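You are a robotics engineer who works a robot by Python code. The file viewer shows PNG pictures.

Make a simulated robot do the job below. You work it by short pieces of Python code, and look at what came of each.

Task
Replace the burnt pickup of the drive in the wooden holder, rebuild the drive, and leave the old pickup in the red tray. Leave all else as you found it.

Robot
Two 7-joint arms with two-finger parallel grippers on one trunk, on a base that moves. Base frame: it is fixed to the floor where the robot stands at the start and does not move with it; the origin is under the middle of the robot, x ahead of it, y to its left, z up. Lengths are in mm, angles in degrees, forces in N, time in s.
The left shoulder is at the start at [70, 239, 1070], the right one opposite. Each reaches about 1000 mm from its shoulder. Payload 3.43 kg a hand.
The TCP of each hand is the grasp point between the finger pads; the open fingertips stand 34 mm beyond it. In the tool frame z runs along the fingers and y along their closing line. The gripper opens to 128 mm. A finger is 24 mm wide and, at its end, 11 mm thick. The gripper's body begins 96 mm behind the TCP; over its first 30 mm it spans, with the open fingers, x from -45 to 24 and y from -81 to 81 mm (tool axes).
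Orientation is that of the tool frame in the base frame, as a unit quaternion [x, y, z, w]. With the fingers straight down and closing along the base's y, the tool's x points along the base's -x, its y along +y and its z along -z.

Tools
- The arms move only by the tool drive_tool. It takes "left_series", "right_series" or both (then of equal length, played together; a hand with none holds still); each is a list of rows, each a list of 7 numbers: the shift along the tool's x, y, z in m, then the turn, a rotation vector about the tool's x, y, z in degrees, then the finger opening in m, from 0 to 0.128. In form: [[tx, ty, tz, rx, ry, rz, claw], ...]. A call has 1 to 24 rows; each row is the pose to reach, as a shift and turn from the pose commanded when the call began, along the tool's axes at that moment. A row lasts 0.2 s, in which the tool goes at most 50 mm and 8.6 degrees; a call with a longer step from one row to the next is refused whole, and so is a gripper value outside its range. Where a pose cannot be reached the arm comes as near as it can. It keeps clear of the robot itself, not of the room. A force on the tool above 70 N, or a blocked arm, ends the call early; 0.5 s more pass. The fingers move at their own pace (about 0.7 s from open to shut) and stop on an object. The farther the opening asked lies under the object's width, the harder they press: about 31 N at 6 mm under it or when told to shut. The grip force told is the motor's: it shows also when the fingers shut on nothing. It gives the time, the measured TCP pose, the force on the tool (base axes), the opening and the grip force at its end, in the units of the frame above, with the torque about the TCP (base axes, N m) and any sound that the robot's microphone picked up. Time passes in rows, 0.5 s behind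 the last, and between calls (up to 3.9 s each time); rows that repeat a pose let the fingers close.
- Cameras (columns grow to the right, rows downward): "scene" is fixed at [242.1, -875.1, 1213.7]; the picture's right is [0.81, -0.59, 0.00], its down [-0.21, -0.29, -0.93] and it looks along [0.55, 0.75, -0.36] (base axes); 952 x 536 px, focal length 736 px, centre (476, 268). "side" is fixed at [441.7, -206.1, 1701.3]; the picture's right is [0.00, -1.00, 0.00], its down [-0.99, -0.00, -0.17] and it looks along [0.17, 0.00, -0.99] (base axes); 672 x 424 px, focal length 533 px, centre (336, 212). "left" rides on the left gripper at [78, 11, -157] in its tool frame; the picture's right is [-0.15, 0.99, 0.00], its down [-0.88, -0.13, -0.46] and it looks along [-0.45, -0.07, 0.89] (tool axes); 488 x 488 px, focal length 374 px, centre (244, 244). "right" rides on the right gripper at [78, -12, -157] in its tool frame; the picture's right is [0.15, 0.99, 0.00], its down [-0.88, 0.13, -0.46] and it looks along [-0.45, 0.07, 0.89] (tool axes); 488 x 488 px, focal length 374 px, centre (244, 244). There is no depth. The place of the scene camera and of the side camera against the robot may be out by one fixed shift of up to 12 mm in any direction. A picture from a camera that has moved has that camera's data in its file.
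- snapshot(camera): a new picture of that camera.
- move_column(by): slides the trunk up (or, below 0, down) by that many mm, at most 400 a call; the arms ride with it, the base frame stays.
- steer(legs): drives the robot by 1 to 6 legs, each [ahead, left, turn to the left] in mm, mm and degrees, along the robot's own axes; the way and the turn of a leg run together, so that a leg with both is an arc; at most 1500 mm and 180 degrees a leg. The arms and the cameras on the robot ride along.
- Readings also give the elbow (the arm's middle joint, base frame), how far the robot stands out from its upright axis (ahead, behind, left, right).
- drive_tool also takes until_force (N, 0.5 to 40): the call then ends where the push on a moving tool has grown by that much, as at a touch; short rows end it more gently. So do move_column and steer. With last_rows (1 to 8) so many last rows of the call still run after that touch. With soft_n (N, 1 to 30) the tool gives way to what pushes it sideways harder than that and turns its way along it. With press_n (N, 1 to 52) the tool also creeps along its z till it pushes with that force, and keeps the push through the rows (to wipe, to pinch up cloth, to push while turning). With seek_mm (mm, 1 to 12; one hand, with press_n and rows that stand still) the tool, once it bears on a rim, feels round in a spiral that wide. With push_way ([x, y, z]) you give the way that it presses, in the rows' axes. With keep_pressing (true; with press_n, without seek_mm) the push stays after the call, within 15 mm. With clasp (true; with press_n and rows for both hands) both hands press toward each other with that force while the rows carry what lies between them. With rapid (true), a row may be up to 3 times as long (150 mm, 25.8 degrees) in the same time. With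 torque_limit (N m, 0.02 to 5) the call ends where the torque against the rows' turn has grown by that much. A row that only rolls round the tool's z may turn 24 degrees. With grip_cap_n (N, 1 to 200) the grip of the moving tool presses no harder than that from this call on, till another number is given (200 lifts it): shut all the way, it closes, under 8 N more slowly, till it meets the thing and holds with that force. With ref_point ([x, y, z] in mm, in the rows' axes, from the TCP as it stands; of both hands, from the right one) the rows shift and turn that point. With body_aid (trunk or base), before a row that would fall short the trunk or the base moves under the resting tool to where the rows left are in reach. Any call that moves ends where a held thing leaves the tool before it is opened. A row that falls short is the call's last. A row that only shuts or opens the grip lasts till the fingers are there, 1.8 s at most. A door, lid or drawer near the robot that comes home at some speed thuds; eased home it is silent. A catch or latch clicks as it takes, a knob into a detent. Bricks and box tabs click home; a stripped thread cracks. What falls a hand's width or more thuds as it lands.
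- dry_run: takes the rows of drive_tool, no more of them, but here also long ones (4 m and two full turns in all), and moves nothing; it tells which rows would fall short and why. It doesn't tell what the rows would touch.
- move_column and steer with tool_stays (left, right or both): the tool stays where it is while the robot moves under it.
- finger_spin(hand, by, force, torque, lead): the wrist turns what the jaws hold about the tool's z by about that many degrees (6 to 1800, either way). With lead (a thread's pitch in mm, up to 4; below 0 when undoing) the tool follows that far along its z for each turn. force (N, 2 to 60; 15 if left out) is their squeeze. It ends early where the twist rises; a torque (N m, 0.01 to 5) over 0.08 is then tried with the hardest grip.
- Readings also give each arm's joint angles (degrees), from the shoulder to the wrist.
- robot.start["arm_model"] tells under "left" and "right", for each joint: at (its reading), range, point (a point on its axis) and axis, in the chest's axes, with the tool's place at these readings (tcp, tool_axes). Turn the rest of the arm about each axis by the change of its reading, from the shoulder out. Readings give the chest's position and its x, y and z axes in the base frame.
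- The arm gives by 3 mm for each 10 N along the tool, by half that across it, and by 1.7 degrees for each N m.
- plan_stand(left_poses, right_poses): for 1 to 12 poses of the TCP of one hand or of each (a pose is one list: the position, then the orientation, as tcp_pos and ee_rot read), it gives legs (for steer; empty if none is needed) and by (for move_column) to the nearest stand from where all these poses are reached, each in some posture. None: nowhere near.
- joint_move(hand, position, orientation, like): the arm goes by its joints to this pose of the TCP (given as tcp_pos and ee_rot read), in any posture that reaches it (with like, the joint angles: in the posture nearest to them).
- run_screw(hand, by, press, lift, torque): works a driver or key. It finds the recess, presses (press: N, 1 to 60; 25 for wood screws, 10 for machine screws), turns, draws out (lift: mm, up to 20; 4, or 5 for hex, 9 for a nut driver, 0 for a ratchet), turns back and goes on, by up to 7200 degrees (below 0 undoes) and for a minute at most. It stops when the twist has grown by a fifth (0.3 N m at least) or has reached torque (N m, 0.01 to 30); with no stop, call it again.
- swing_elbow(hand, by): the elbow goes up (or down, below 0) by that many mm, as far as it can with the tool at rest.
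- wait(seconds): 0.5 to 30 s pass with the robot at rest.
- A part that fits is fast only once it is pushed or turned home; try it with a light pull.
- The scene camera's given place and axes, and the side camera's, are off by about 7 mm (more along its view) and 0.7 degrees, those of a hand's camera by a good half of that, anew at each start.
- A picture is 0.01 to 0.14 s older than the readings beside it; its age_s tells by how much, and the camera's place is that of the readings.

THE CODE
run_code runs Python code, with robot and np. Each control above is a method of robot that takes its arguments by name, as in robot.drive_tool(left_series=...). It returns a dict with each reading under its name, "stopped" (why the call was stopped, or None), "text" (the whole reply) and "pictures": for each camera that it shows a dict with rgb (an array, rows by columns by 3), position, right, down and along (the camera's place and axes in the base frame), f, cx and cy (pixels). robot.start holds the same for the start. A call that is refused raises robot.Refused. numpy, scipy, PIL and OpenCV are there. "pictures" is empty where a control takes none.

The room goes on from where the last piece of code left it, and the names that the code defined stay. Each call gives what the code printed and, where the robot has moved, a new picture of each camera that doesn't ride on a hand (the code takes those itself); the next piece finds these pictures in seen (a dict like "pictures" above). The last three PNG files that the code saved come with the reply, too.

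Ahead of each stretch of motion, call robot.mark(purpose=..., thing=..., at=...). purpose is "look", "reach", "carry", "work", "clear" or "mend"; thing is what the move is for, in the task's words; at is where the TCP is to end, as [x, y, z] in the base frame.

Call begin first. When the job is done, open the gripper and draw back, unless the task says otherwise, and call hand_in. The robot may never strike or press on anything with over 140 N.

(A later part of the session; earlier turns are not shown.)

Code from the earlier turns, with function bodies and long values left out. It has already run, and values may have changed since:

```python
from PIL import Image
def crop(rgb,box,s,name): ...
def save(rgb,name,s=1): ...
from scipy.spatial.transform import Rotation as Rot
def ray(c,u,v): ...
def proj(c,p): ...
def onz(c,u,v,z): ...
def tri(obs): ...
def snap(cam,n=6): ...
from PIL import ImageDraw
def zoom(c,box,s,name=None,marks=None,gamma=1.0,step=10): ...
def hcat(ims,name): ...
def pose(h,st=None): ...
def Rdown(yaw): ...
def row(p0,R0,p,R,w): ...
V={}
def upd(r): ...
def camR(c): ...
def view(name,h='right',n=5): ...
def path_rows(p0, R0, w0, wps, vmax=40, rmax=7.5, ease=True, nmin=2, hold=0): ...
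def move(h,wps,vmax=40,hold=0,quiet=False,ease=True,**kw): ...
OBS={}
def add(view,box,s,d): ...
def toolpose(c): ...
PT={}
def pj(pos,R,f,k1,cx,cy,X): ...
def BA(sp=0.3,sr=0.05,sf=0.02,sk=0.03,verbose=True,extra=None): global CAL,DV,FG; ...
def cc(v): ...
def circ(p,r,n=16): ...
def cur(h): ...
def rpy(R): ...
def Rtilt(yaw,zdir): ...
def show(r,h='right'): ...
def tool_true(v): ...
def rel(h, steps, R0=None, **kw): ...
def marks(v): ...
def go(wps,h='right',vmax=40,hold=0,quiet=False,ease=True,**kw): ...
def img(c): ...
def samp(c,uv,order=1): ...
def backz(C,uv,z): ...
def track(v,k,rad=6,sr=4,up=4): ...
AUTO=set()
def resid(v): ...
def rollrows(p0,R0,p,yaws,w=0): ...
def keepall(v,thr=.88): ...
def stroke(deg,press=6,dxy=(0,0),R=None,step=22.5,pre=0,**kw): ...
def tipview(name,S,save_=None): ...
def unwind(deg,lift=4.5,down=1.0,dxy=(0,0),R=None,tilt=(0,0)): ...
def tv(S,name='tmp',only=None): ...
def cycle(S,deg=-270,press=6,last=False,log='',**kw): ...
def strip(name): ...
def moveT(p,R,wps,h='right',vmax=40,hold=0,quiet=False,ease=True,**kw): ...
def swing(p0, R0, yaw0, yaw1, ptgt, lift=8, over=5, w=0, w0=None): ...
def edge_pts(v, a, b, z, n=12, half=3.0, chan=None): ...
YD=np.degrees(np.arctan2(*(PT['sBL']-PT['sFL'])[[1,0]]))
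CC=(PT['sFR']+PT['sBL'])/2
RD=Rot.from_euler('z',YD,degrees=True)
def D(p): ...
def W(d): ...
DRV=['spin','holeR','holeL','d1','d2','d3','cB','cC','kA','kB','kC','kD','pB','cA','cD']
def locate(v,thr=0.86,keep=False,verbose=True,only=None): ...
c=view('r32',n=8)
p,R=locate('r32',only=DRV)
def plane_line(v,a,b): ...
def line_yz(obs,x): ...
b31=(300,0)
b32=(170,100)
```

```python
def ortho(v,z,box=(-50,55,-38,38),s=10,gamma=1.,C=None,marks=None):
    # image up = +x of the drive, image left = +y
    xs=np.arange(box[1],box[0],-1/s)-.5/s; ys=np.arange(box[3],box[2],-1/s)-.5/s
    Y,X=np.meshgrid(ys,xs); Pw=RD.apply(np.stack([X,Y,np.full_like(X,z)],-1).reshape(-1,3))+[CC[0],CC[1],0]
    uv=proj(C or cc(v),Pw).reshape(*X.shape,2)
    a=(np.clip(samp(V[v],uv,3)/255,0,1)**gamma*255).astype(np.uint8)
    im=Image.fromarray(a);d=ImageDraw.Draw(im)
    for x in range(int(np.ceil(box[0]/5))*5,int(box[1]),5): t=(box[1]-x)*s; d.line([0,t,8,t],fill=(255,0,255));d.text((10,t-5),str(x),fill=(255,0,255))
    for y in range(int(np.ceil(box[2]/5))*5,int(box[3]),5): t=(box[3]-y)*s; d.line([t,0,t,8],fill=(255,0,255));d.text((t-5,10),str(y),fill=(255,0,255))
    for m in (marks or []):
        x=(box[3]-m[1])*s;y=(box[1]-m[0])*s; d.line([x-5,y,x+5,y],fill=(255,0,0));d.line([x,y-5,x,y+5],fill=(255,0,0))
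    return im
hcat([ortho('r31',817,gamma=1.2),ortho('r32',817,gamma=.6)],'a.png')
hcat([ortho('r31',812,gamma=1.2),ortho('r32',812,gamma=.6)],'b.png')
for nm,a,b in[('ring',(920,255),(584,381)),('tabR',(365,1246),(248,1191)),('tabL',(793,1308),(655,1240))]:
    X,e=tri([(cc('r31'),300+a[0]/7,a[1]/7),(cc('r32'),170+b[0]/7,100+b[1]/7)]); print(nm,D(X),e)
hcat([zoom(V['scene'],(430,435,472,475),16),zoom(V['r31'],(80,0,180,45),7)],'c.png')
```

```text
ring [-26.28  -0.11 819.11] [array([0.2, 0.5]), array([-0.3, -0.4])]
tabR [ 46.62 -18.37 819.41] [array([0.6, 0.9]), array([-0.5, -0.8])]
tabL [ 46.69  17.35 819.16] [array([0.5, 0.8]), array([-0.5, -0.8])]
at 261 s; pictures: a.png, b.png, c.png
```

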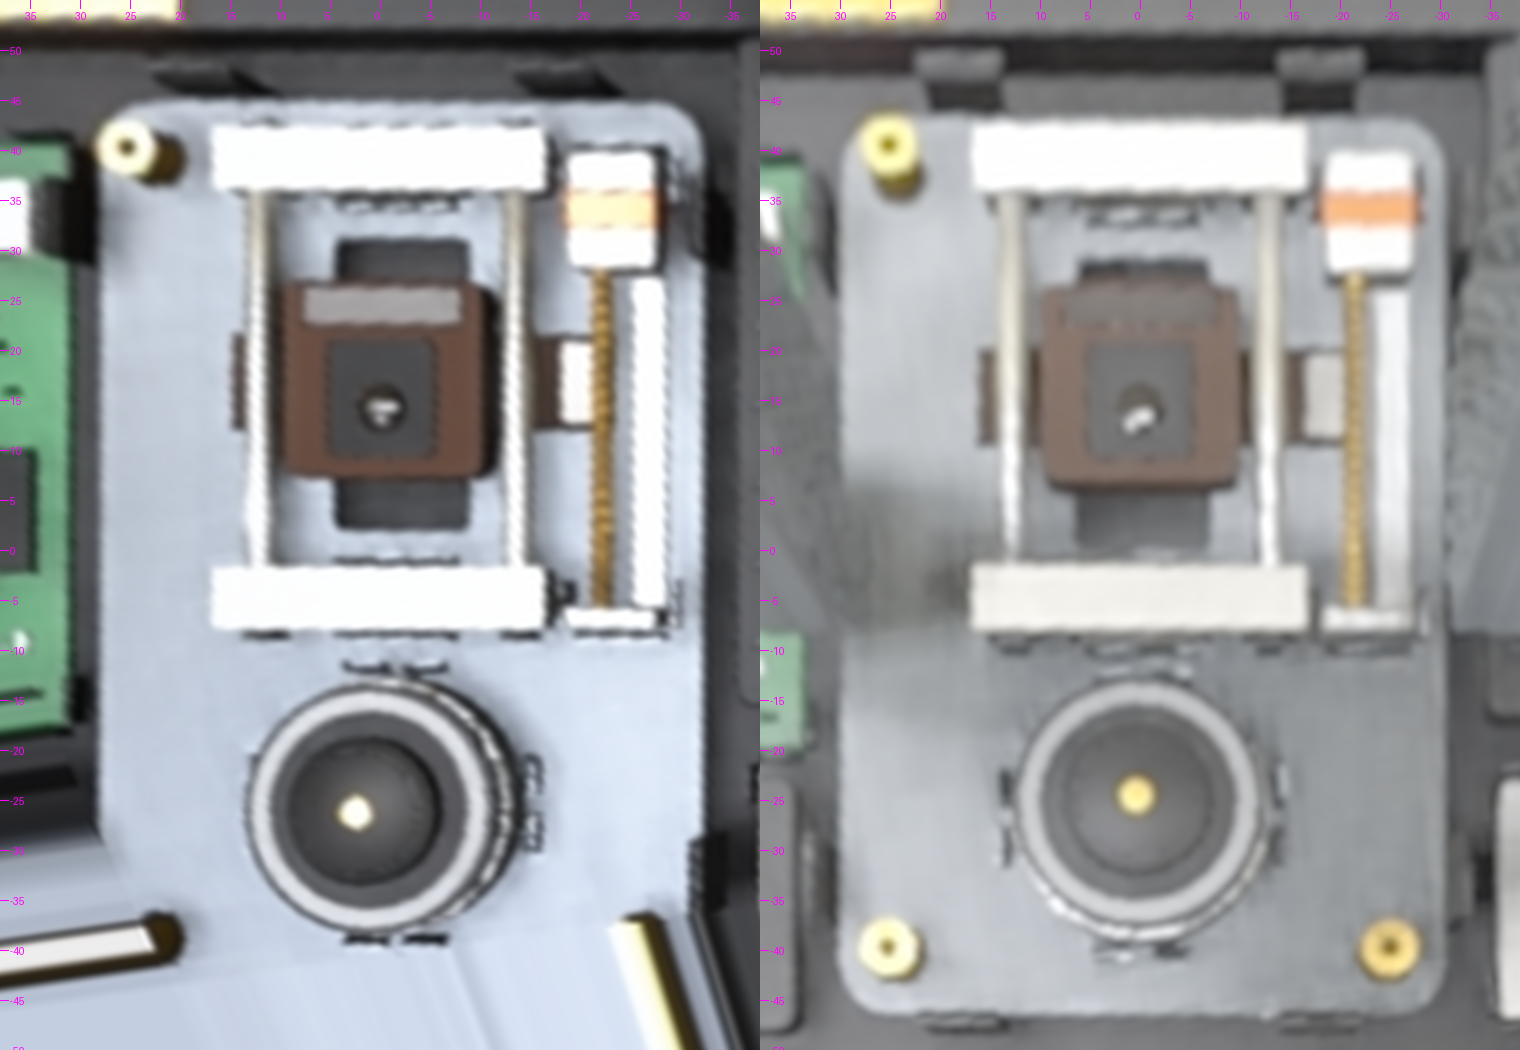

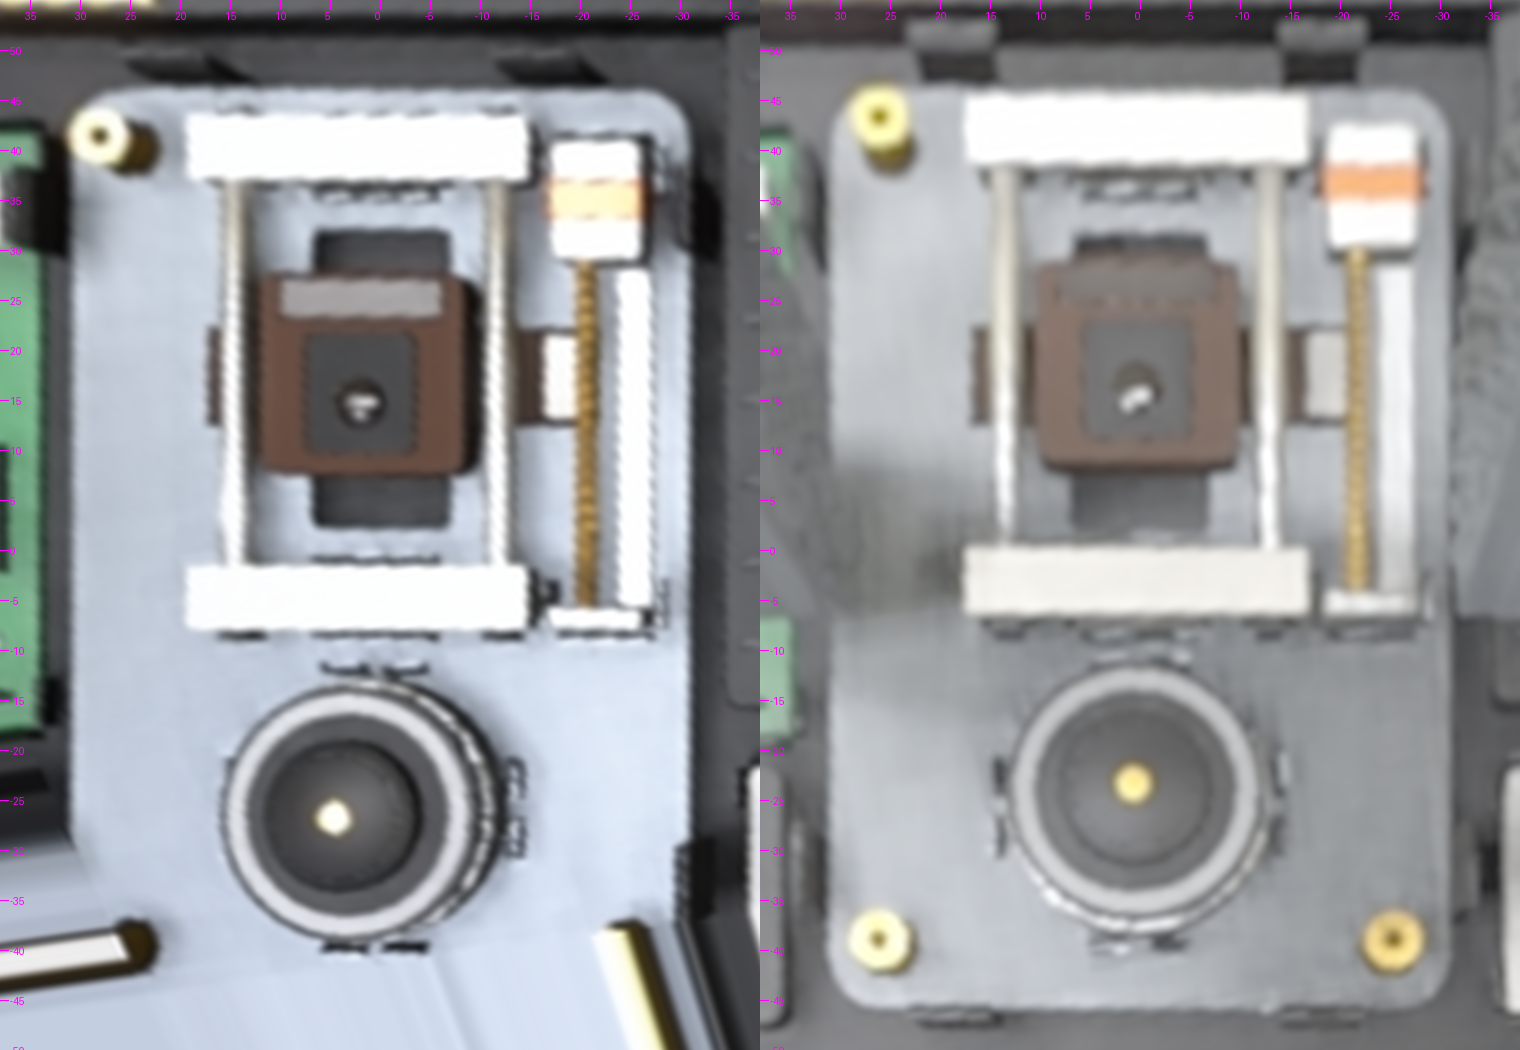

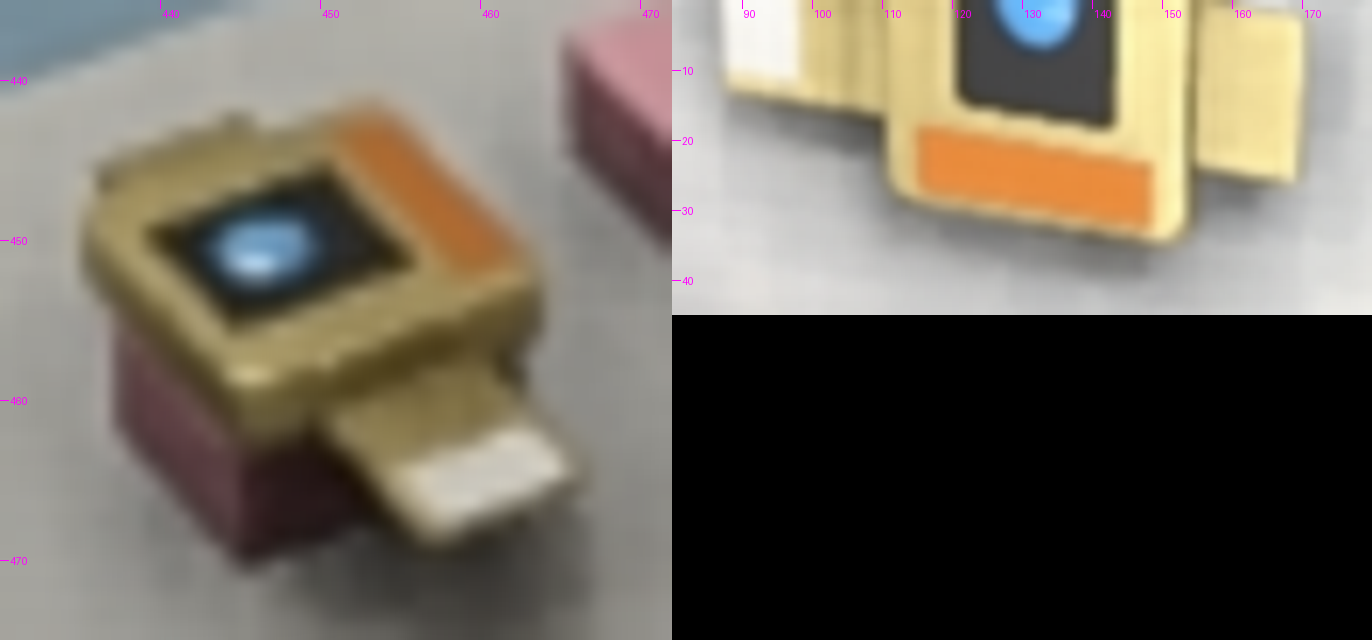

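```python
add('r32',(170,100),7,dict(e1=(1036,561),e2=(1114,627),e3=(1087,671)))
add('r27',(150,60),6,dict(e1=(997,715),e2=(1066,771),e3=(1043,811)))
add('r22',(220,0),6,dict(e1=(998,335),e2=(1058,381),e3=(1039,420)))
add('r6',(185,0),6,dict(e1=(492,372),e2=(522,282),e3=(563,288)))
add('r5',(230,0),6,dict(e1=(1047,453),e2=(1114,478),e3=(1102,517)))
add('r18',(190,40),6,dict(e1=(733,939),e2=(682,993),e3=(653,978)))
for v in('r31','r32'):
    for k in ['holeR','holeL','d1','d2','d3','kA','kB','kC','kD','cB','cC']:
        if v in OBS[k]: continue
        t=track(v,k,sr=2)
        if t is not None and t[1]>.92: OBS[k][v]=tuple(t[0]);AUTO.add((k,v))
s=BA(sp=0.8,sr=0.12,sf=0.003,sk=0.002,verbose=False); print(s.cost,CAL['right'],FG)
YD=np.degrees(np.arctan2(*(PT['sBL']-PT['sFL'])[[1,0]])); CC=(PT['sFR']+PT['sBL'])/2; RD=Rot.from_euler('z',YD,degrees=True); print(YD,CC)
for k in('bossR','bossL'): PT[k]=onz(cc('r32'),*OBS[k]['r32'],PT['bossB'][2])
for k in 'bossR bossL bossB spin sFR wA wC fA fB fC fD rA rB rC rD oA oB oC oD qA qB qC qD nB nC tB tC eB eC ol'.split(): print(k,D(PT[k]),end='; ')
CH=['bossR','bossL','bossB','spin','holeR','holeL','e1','e2','e3','d1','d2','d3']
p,R=tool_true('r32'); print('\n',D(p))
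R1=Rdown(YD); tg=W([6.9,0,852.8])
robot.mark(purpose='reach',thing='front rod clamp bar',at=W([6.9,0,850]).tolist())
r=moveT(p,R,[(tg+[0,0,3],R1,40,5),(tg,R1,36.5,3)],hold=1)
c=view('r33',n=5); p,R=locate('r33',only=CH+['rA','rB','rC','rD'])
def fing(p,R,w,t=11):
    return [p+R.apply([x,s*(w/2+d),34]) for x in(-12,12) for s in(-1,1) for d in(0,t)]
zoom(c,(170,160,320,280),9,'a.png',gamma=.8,marks=[proj(cc('r33'),q) for q in fing(p,R,c['w'])])
```

```text
103.44576856559411 [ 0.68  4.05  6.83  0.41 -0.18  0.35  0.   -0.  ] [11.63  0.98 33.99]
-4.822749069105024 [ 570.59 -266.98  819.3 ]
bossR [-39.96 -25.11 817.43]; bossL [-39.93  24.98 817.43]; bossB [ 40.21  24.92 817.43]; spin [-25.82   0.05 822.07]; sFR [-40.01 -24.98 819.3 ]; wA [  0.08  -7.61 818.57]; wC [ 31.7    7.71 818.21]; fA [ -7.78 -16.72 816.91]; fB [ -7.83  16.79 816.68]; fC [ -1.53  16.65 816.97]; fD [ -1.63 -16.7  817.07]; rA [ 35.72 -16.88 817.87]; rB [ 36.23  16.63 816.67]; rC [ 42.51  16.75 817.09]; rD [ 42.09 -16.74 817.8 ]; oA [ 28.36 -27.44 816.74]; oB [ 28.43 -18.94 816.17]; oC [ 39.81 -18.82 816.87]; oD [ 40.14 -27.44 816.34]; qA [  7.79  -9.76 815.42]; qB [  7.42   9.59 815.89]; qC [ 26.55   9.97 816.62]; qD [ 26.88  -9.77 815.43]; nB [ 12.9  -17.05 812.86]; nC [ 21.38 -16.64 812.76]; tB [ -7.47 -18.39 816.46]; tC [ -5.7  -18.64 816.66]; eB [ 12.3   16.78 812.3 ]; eC [ 22.48  16.83 812.09]; ol [ 14.09  -0.25 816.7 ]; 
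 [  0.21  -1.28 862.05]
t 262.8 pos [ 577.53 -266.93  851.69] rpy [-0.02 -0.07 -5.18] F [0.4, -0.5, 0.5] T [-0.01, -0.03, 0.05] w 37.1 gf 0.0 stopped None
    ["right joints allow a turn about the tool's z of: [280.0, -50.0]"]
r33 n 10 med 0.12 dv [-0.23 -0.34  0.29 -0.02 -0.01  0.07] TCP [ 577.31 -267.22  851.99] D [  6.72   0.33 851.99] rpy [-0.04 -0.08 -5.11] out []
at 263 s; pictures: scene, side, a.png
```

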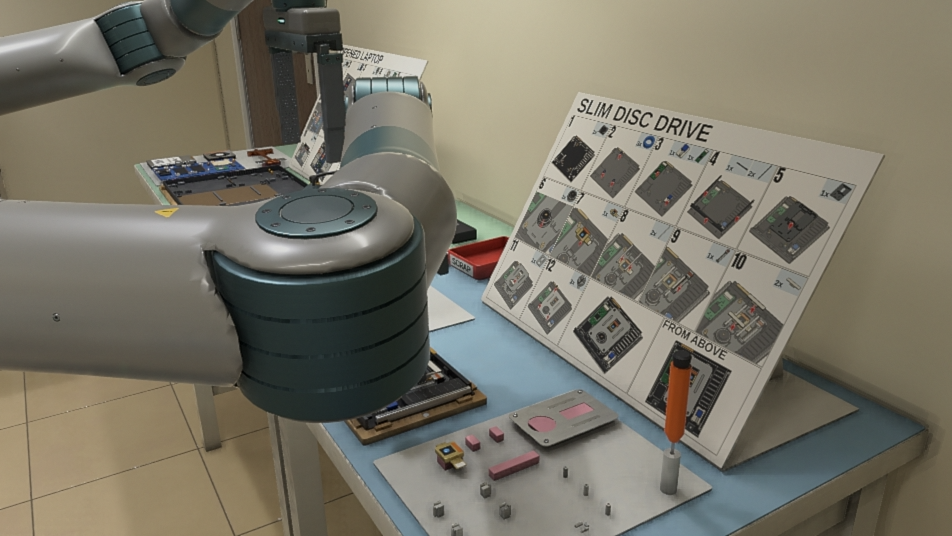

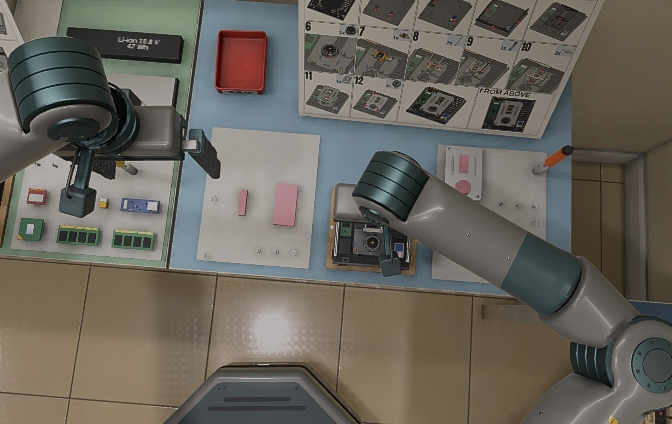

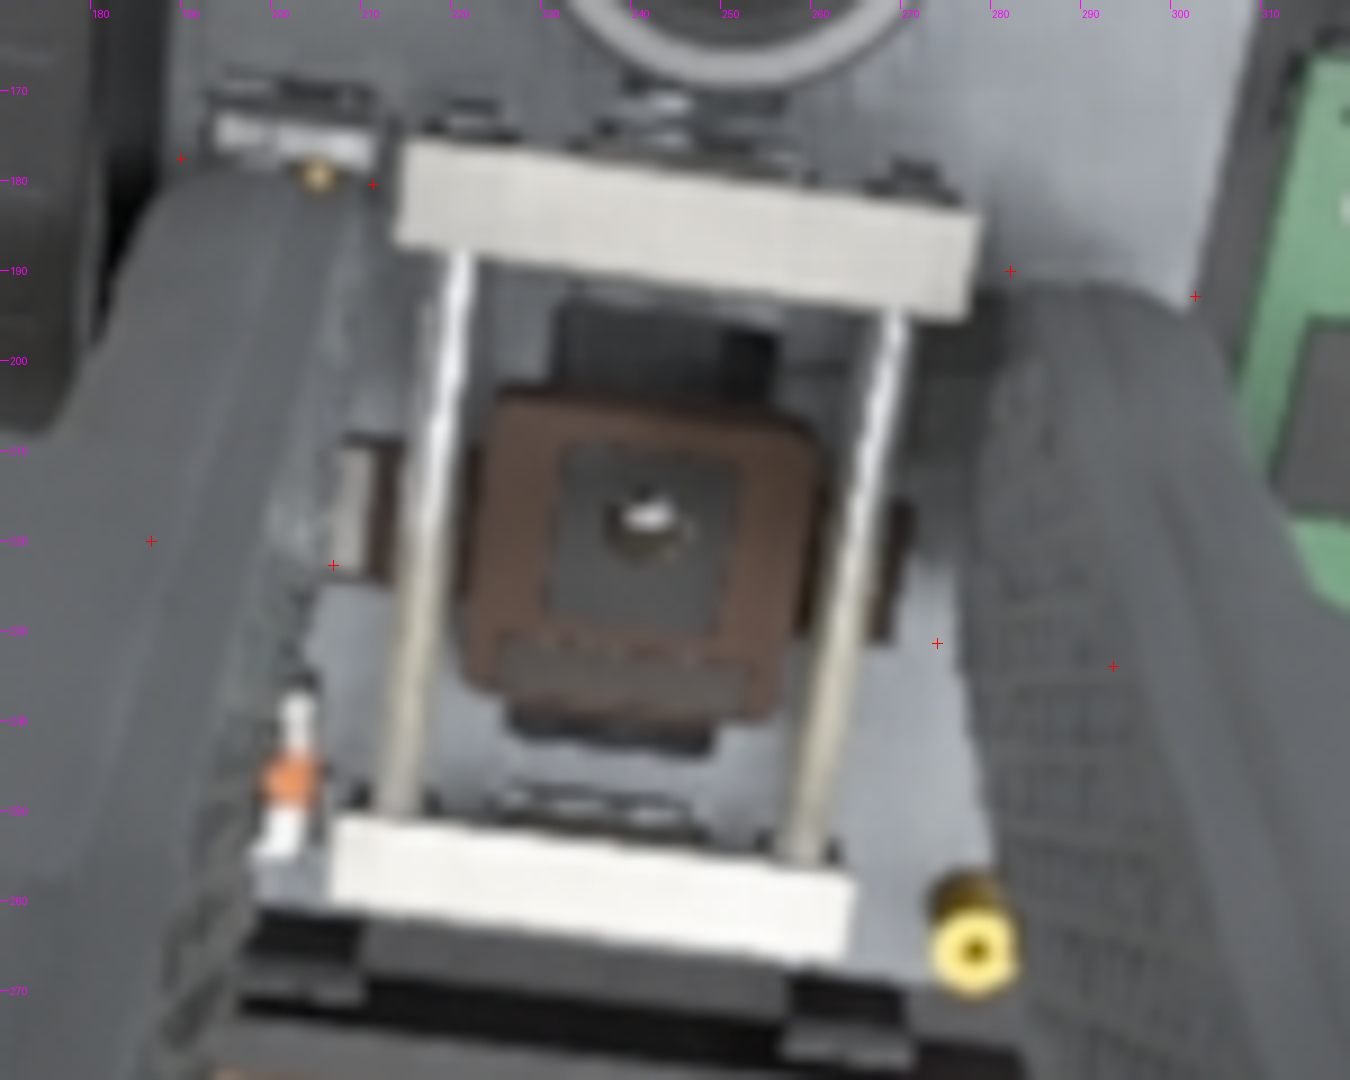

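```python
d=RD.apply([0.0,-0.25,0]); rv=[0,0,0.25]
r=rel('right',[(d+[0,0,-z],36.5,rv) for z in(0.6,1.2,1.7,2.2,2.7,3.2,3.7,4.2)],R0=R,until_force=2)
c=view('r34',n=5); p,R=locate('r34',only=CH+['rA','rB','rC','rD'])
zoom(c,(170,160,320,280),9,'a.png',gamma=.8,marks=[proj(cc('r34'),q) for q in fing(p,R,c['w'])])
```

```text
t 265.0 pos [ 577.43 -266.47  848.47] rpy [ 0.02 -0.05 -4.72] F [0.2, 1.0, 0.3] T [-0.03, 0.02, 0.05] w 37.1 gf 0.1 stopped None
    ["right joints allow a turn about the tool's z of: [280.0, -50.0]"]
r34 n 11 med 0.42 dv [-0.33 -0.36  1.13 -0.03 -0.01  0.16] TCP [ 577.12 -266.71  849.61] D [  6.49   0.83 849.61] rpy [-0.01 -0.06 -4.56] out ['spin', 'rA', 'rD']
at 265 s; pictures: scene, side, a.png
```

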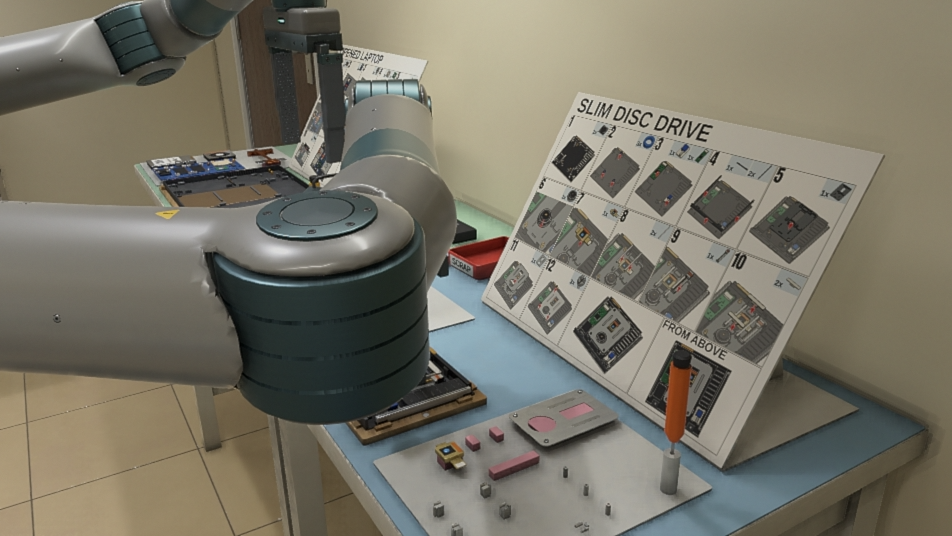

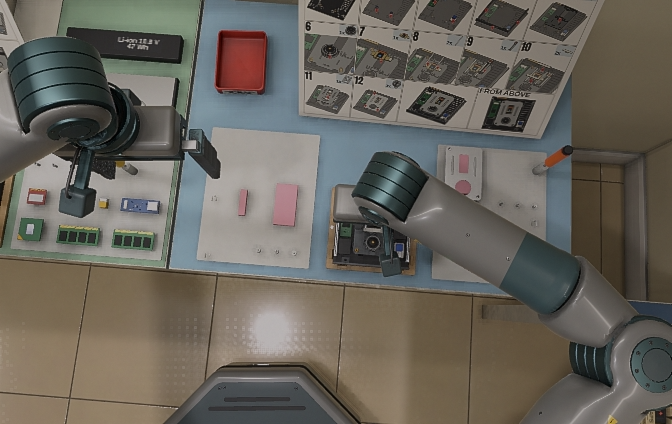

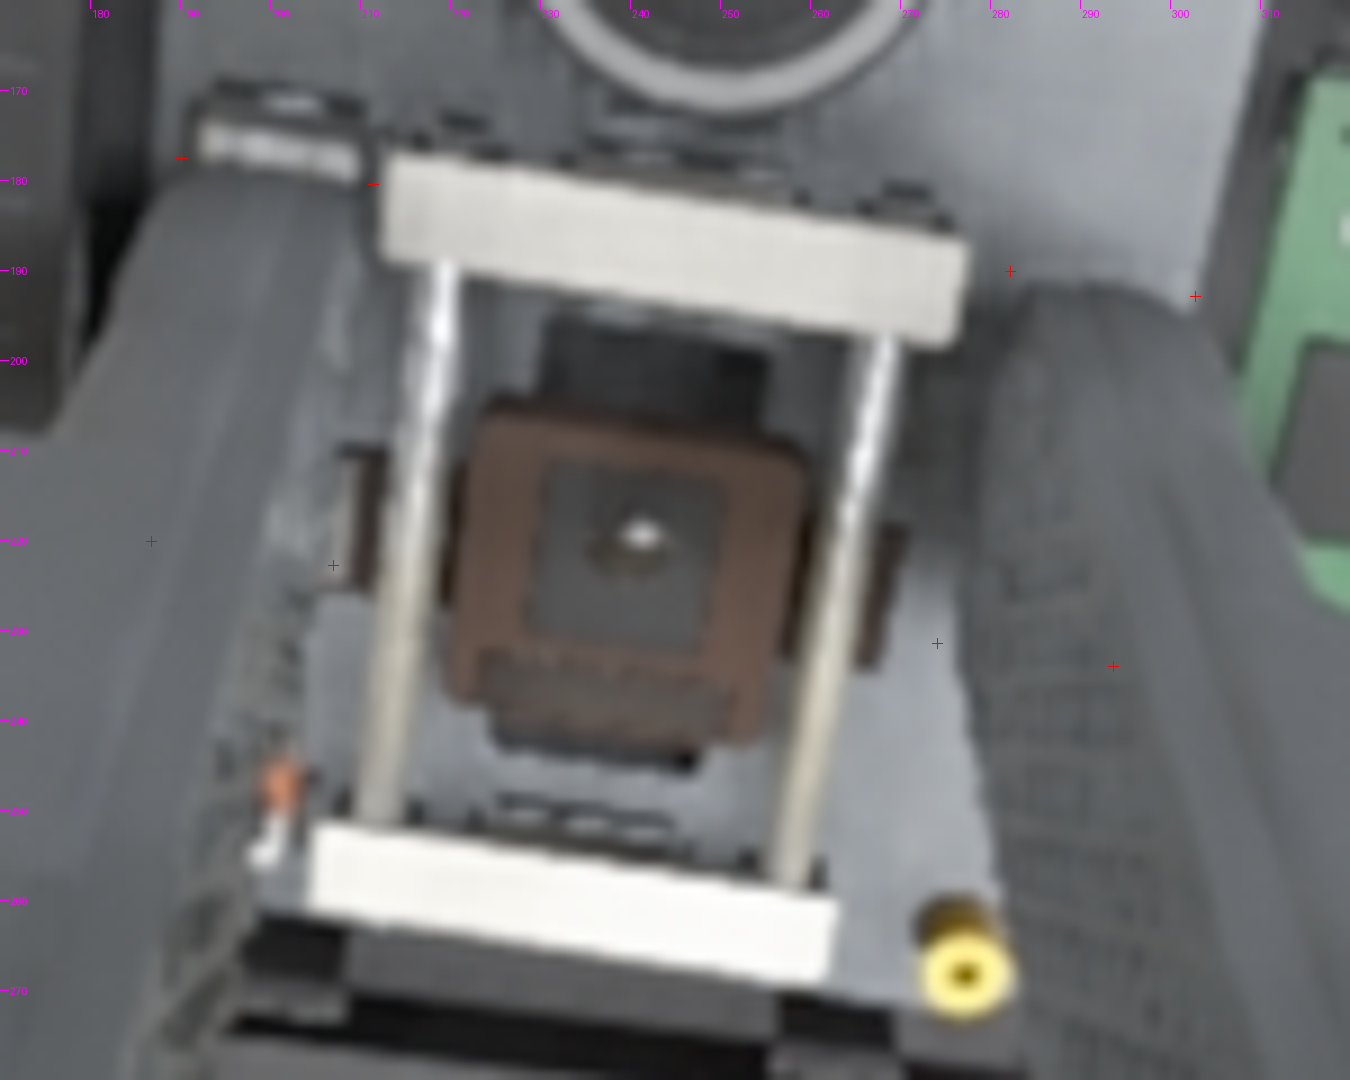

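```python
BASE=['holeR','holeL','e1','e2','e3','d1','d2','d3','kA','kD','kB','kC','cB','cC','cA','cD','pB']
for v in('r33','r34'):
    p,R=locate(v,only=BASE+['boltR','boltL'])
    C=cc(v)
    for k in ['bossR','bossL','bossB','spin','fA','fB','fC','fD','rA','rB','rC','rD','qA','qB','eC','holeR','holeL']:
        t=track(v,k,sr=5)
        if t is not None: print('  ',k,np.round(t[0]-proj(C,PT[k]),2),round(float(t[1]),2),end=';')
    print()
hcat([zoom(V[v],(165,85,335,290),4.5,gamma=.7) for v in('r33','r34')],'a.png')
V['sc34']=snap('scene',4)
zoom(V['sc34'],(370,350,490,430),10,'b.png',gamma=.6)
```

```text
r33 n 7 med 0.29 dv [-0.12 -0.39  0.19 -0.    0.    0.03] TCP [ 577.41 -267.29  851.88] D [  6.82   0.27 851.88] rpy [-0.02 -0.07 -5.15] out ['boltR']
   bossR [0.07 0.23] 0.93;   bossL [-0.03  0.17] 0.96;   bossB [-0.39  0.26] 0.87;   spin [-0.25  0.21] 1.0;   fA [-0.08 -0.02] 0.98;   fB [-0.23  0.66] 0.98;   fC [0.34 0.52] 0.95;   fD [-0.09 -0.29] 0.96;   rA [0.03 0.1 ] 0.98;   rB [-0.21  0.02] 0.99;   rC [-0.31  0.01] 1.0;   rD [ 0.05 -0.13] 1.0;   qA [ 0.42 -0.6 ] 0.91;   qB [-0.34 -0.46] 0.93;   eC [-0.2  -0.37] 0.97;   holeR [0.04 0.09] 0.93;   holeL [-0.05  0.24] 0.98;
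r34 n 8 med 0.31 dv [-0.21 -0.44  0.96 -0.01  0.    0.08] TCP [ 577.21 -266.82  849.43] D [  6.58   0.72 849.43] rpy [ 0.01 -0.04 -4.63] out ['boltR', 'boltL']
   bossR [0.06 0.25] 0.94;   bossL [-0.1   0.08] 0.96;   bossB [-0.28  0.13] 0.94;   spin [-1.67  1.17] 0.99;   fA [-0.92 -0.14] 0.97;   fB [-0.71  1.44] 0.98;   fC [-0.19  1.17] 0.97;   fD [-0.67 -0.48] 0.95;   rA [-0.14 -1.14] 0.89;   rB [-0.68  0.09] 0.97;   rC [-0.75 -0.24] 1.0;   rD [-0.11 -1.62] 0.99;   qA [ 0.1  -0.93] 0.9;   qB [-0.92 -0.42] 0.93;   eC [-0.5  -0.06] 0.98;   holeR [0.13 0.07] 0.95;   holeL [-0.18  0.14] 0.98;
at 265 s; pictures: a.png, b.png
```

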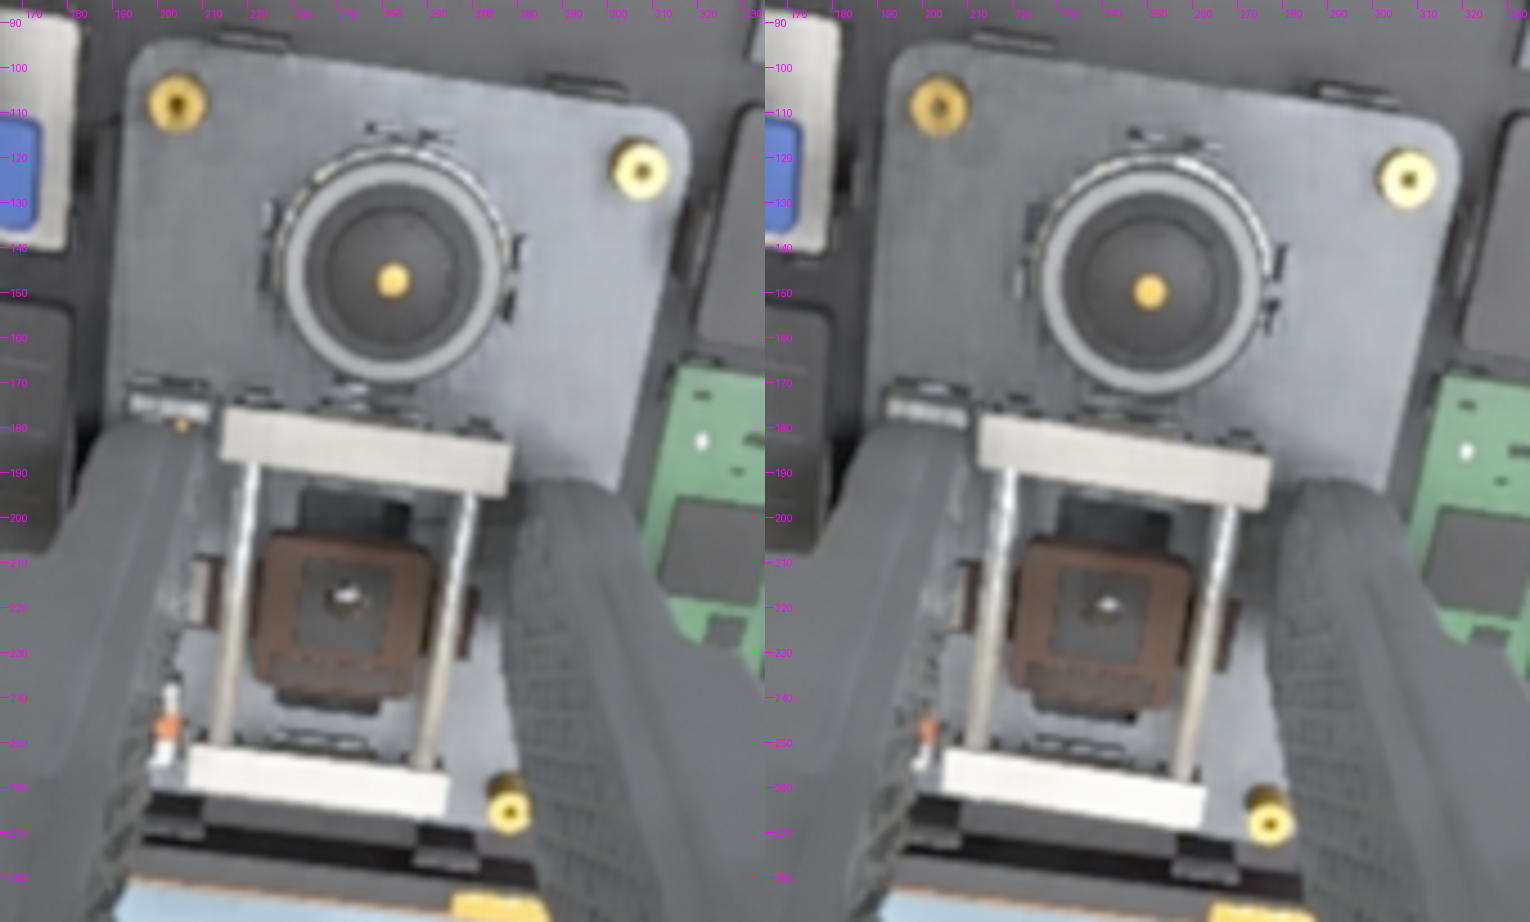

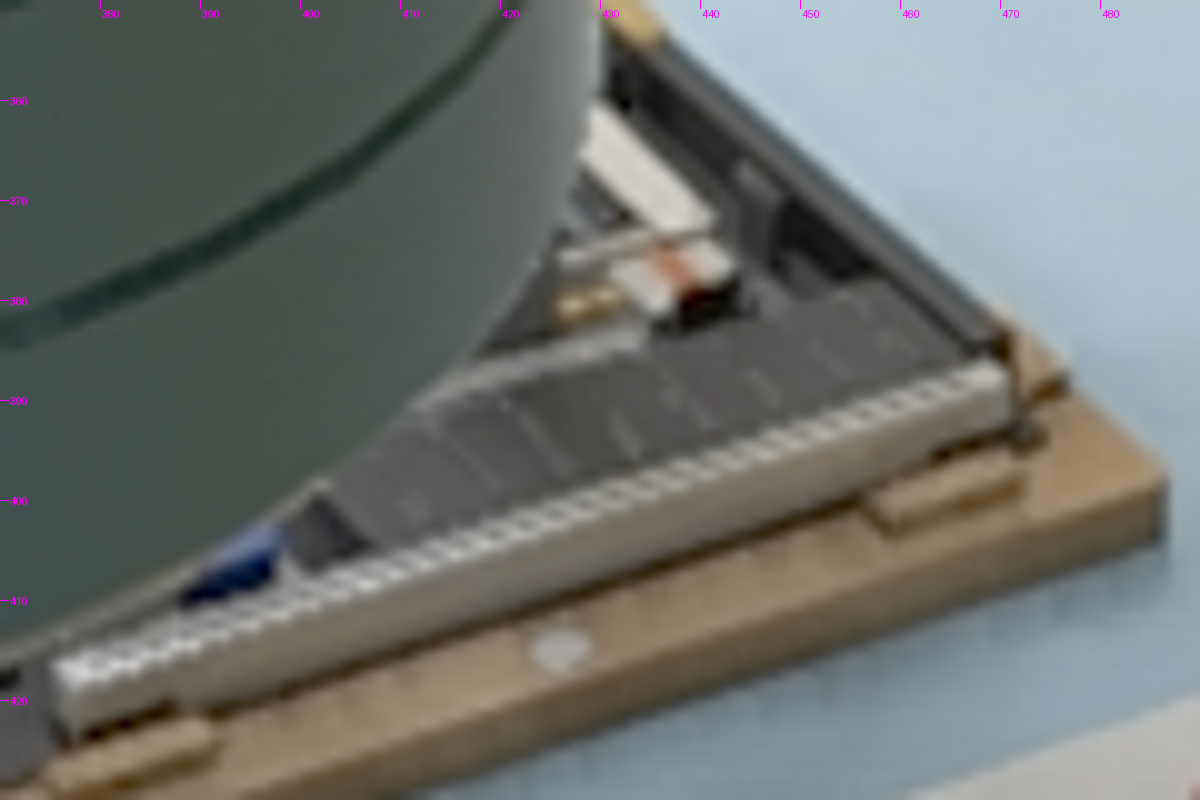

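```python
CH=['bossR','bossL','bossB','holeR','holeL','e1','e2','e3','d1','d2','d3']
def chass(v,keys=('spin','rA','rD','rB','fB')):
    C=cc(v);out=[]
    for k in keys:
        t=track(v,k,sr=5)
        if t is not None and t[1]>.8: out.append('%s %s'%(k,np.round(t[0]-proj(C,PT[k]),2)))
    print('   chassis:',*out)
c=view('r35',n=4); p,R=locate('r35',only=CH); chass('r35'); print(V['r34']['position'],c['position'])
locate('r34',only=CH); locate('r33',only=CH); chass('r33')
```

```text
r35 n 6 med 0.17 dv [-0.25 -0.39  0.93 -0.02  0.01  0.09] TCP [ 577.15 -266.79  849.38] D [  6.52   0.74 849.38] rpy [ 0.   -0.04 -4.63] out []
   chassis: spin [-1.63  1.02] rA [-0.1  -1.32] rD [-0.07 -1.75] rB [-0.62 -0.07] fB [-0.66  1.29]
[ 499.  -271.8 1005.7] [ 499.  -271.8 1005.7]
r34 n 6 med 0.17 dv [-0.25 -0.39  0.92 -0.02  0.01  0.09] TCP [ 577.15 -266.79  849.38] D [  6.52   0.74 849.38] rpy [ 0.   -0.04 -4.63] out []
r33 n 5 med 0.07 dv [-0.17 -0.37  0.15 -0.01  0.01  0.08] TCP [ 577.33 -267.22  851.84] D [  6.74   0.33 851.84] rpy [-0.03 -0.07 -5.1 ] out []
   chassis: spin [-0.17  0.02] rA [ 0.17 -0.05] rD [ 0.22 -0.26] rB [-0.05 -0.16] fB [-0.11  0.45]
at 265 s; pictures: none, as the robot has not moved
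```

```python
d=RD.apply([0.1,-0.6,1.0])
r=rel('right',[(d,36.5)]*3,R0=R)
c=view('r36',n=4); p,R=locate('r36',only=CH); chass('r36')
zoom(c,(170,160,320,280),9,'a.png',gamma=.8)
```

```text
t 265.8 pos [ 576.79 -266.27  849.29] rpy [-0.05 -0.   -4.65] F [-0.2, -0.2, 0.6] T [-0.03, 0.05, 0.0] w 37.1 gf 0.2 stopped None
    ["right joints allow a turn about the tool's z of: [280.0, -50.0]"]
r36 n 6 med 0.12 dv [ 0.47 -0.77  0.79 -0.02 -0.01  0.03] TCP [ 577.29 -267.06  850.1 ] D [  6.69   0.49 850.1 ] rpy [-0.07 -0.02 -4.63] out []
   chassis: spin [-0.09  0.03] rA [ 0.22 -0.25] rD [ 0.18 -0.37] rB [-0.04 -0.2 ] fB [-0.1   0.27]
at 266 s; pictures: scene, side, a.png
```

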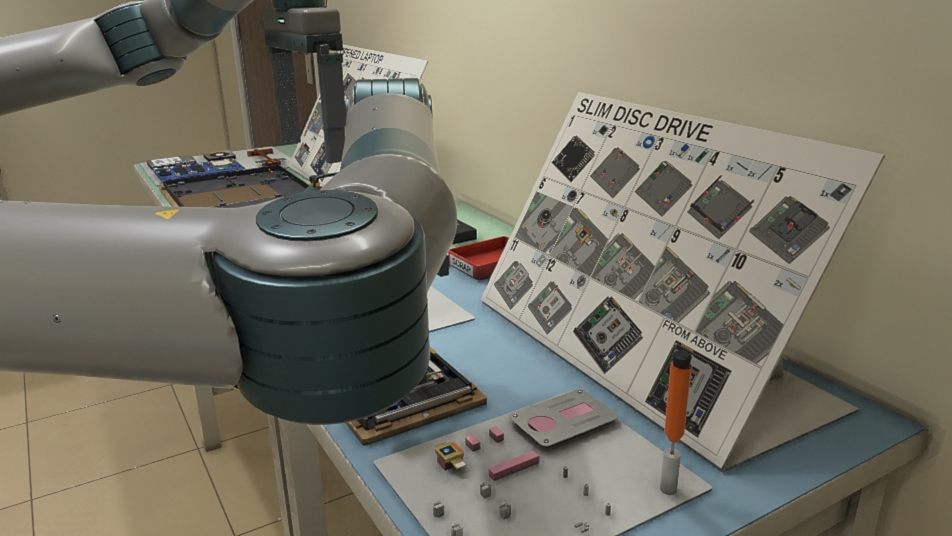

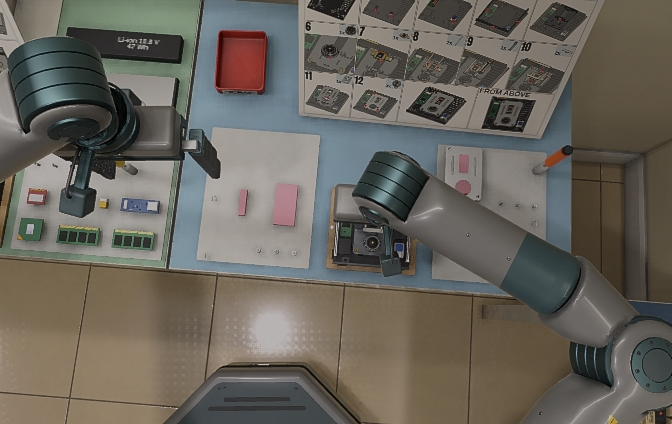

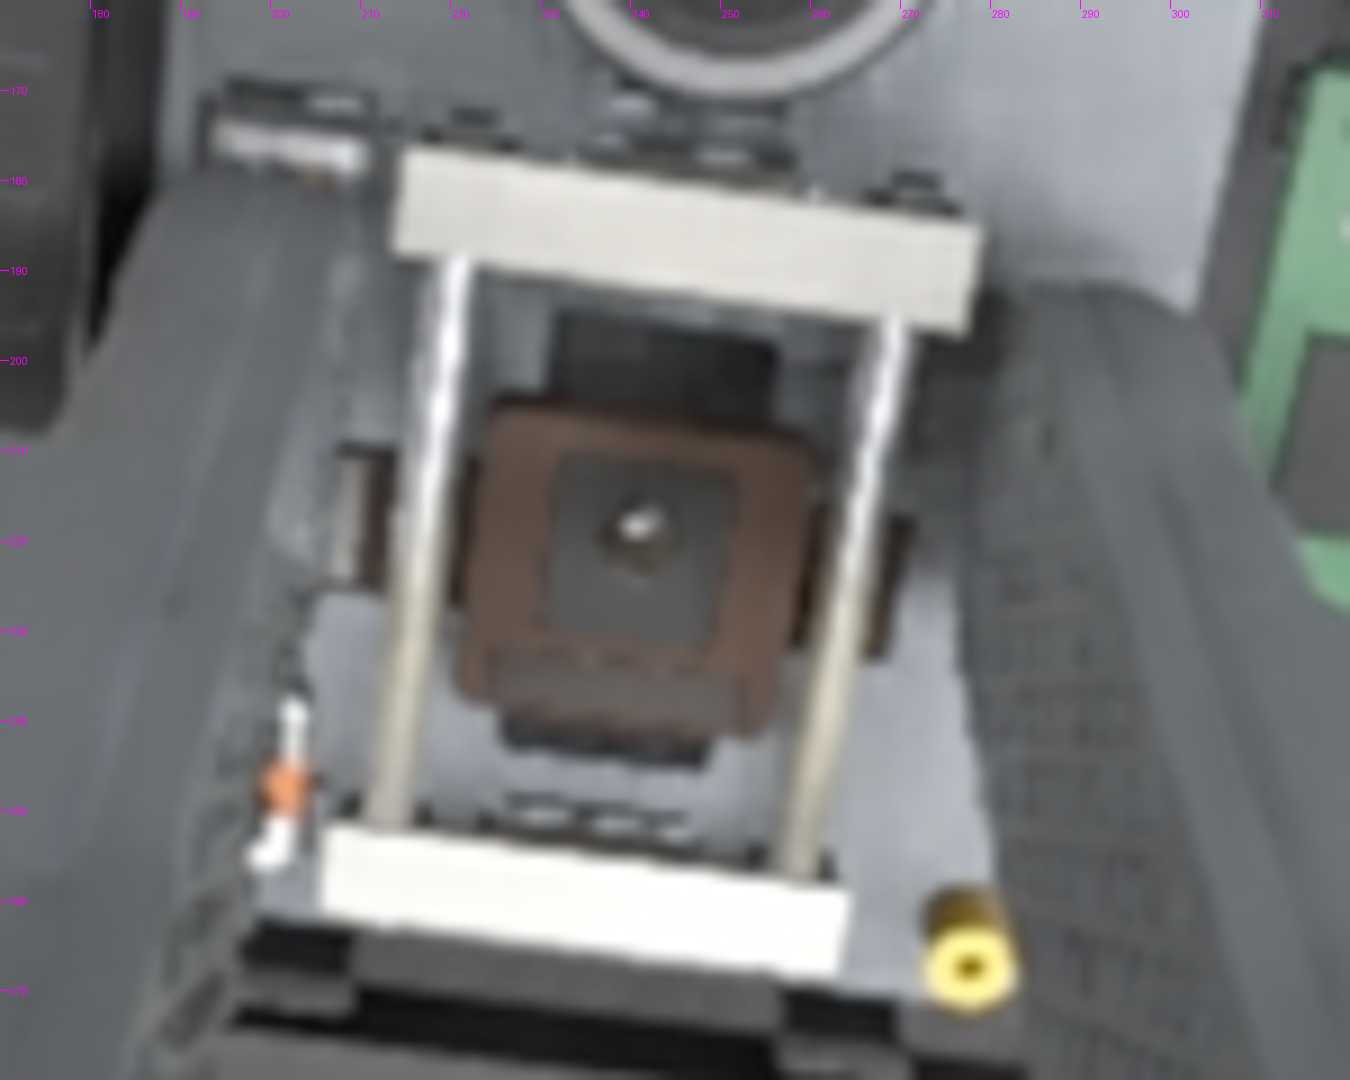

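```python
d=RD.apply([0,-0.3,0]); rv=[0,0,-0.15]
r=rel('right',[(d,36.5,rv),(d,22,rv),(d,22,rv)],R0=R,grip_cap_n=9)
c=view('fb_seat',n=8); p,R=locate('fb_seat',only=CH); chass('fb_seat')
zoom(c,(170,160,320,280),9,'a.png',gamma=.8)
```

```text
t 267.1 pos [ 577.67 -266.96  849.38] rpy [ 0.12  0.03 -5.13] F [-0.3, 1.0, 0.4] T [0.02, 0.02, 0.0] w 32.2 gf 8.5 stopped None
    ["right joints allow a turn about the tool's z of: [280.0, -50.0]"]
fb_seat n 5 med 0.15 dv [-0.05 -0.57  0.56 -0.02  0.01 -0.01] TCP [ 577.6  -267.6   849.93] D [  7.04  -0.02 849.93] rpy [ 0.1   0.04 -5.14] out []
   chassis: spin [-0.06  0.34] rD [ 2.7  -0.24] rB [ 0.01 -0.04] fB [-0.15  0.86]
at 267 s; pictures: scene, side, a.png
```

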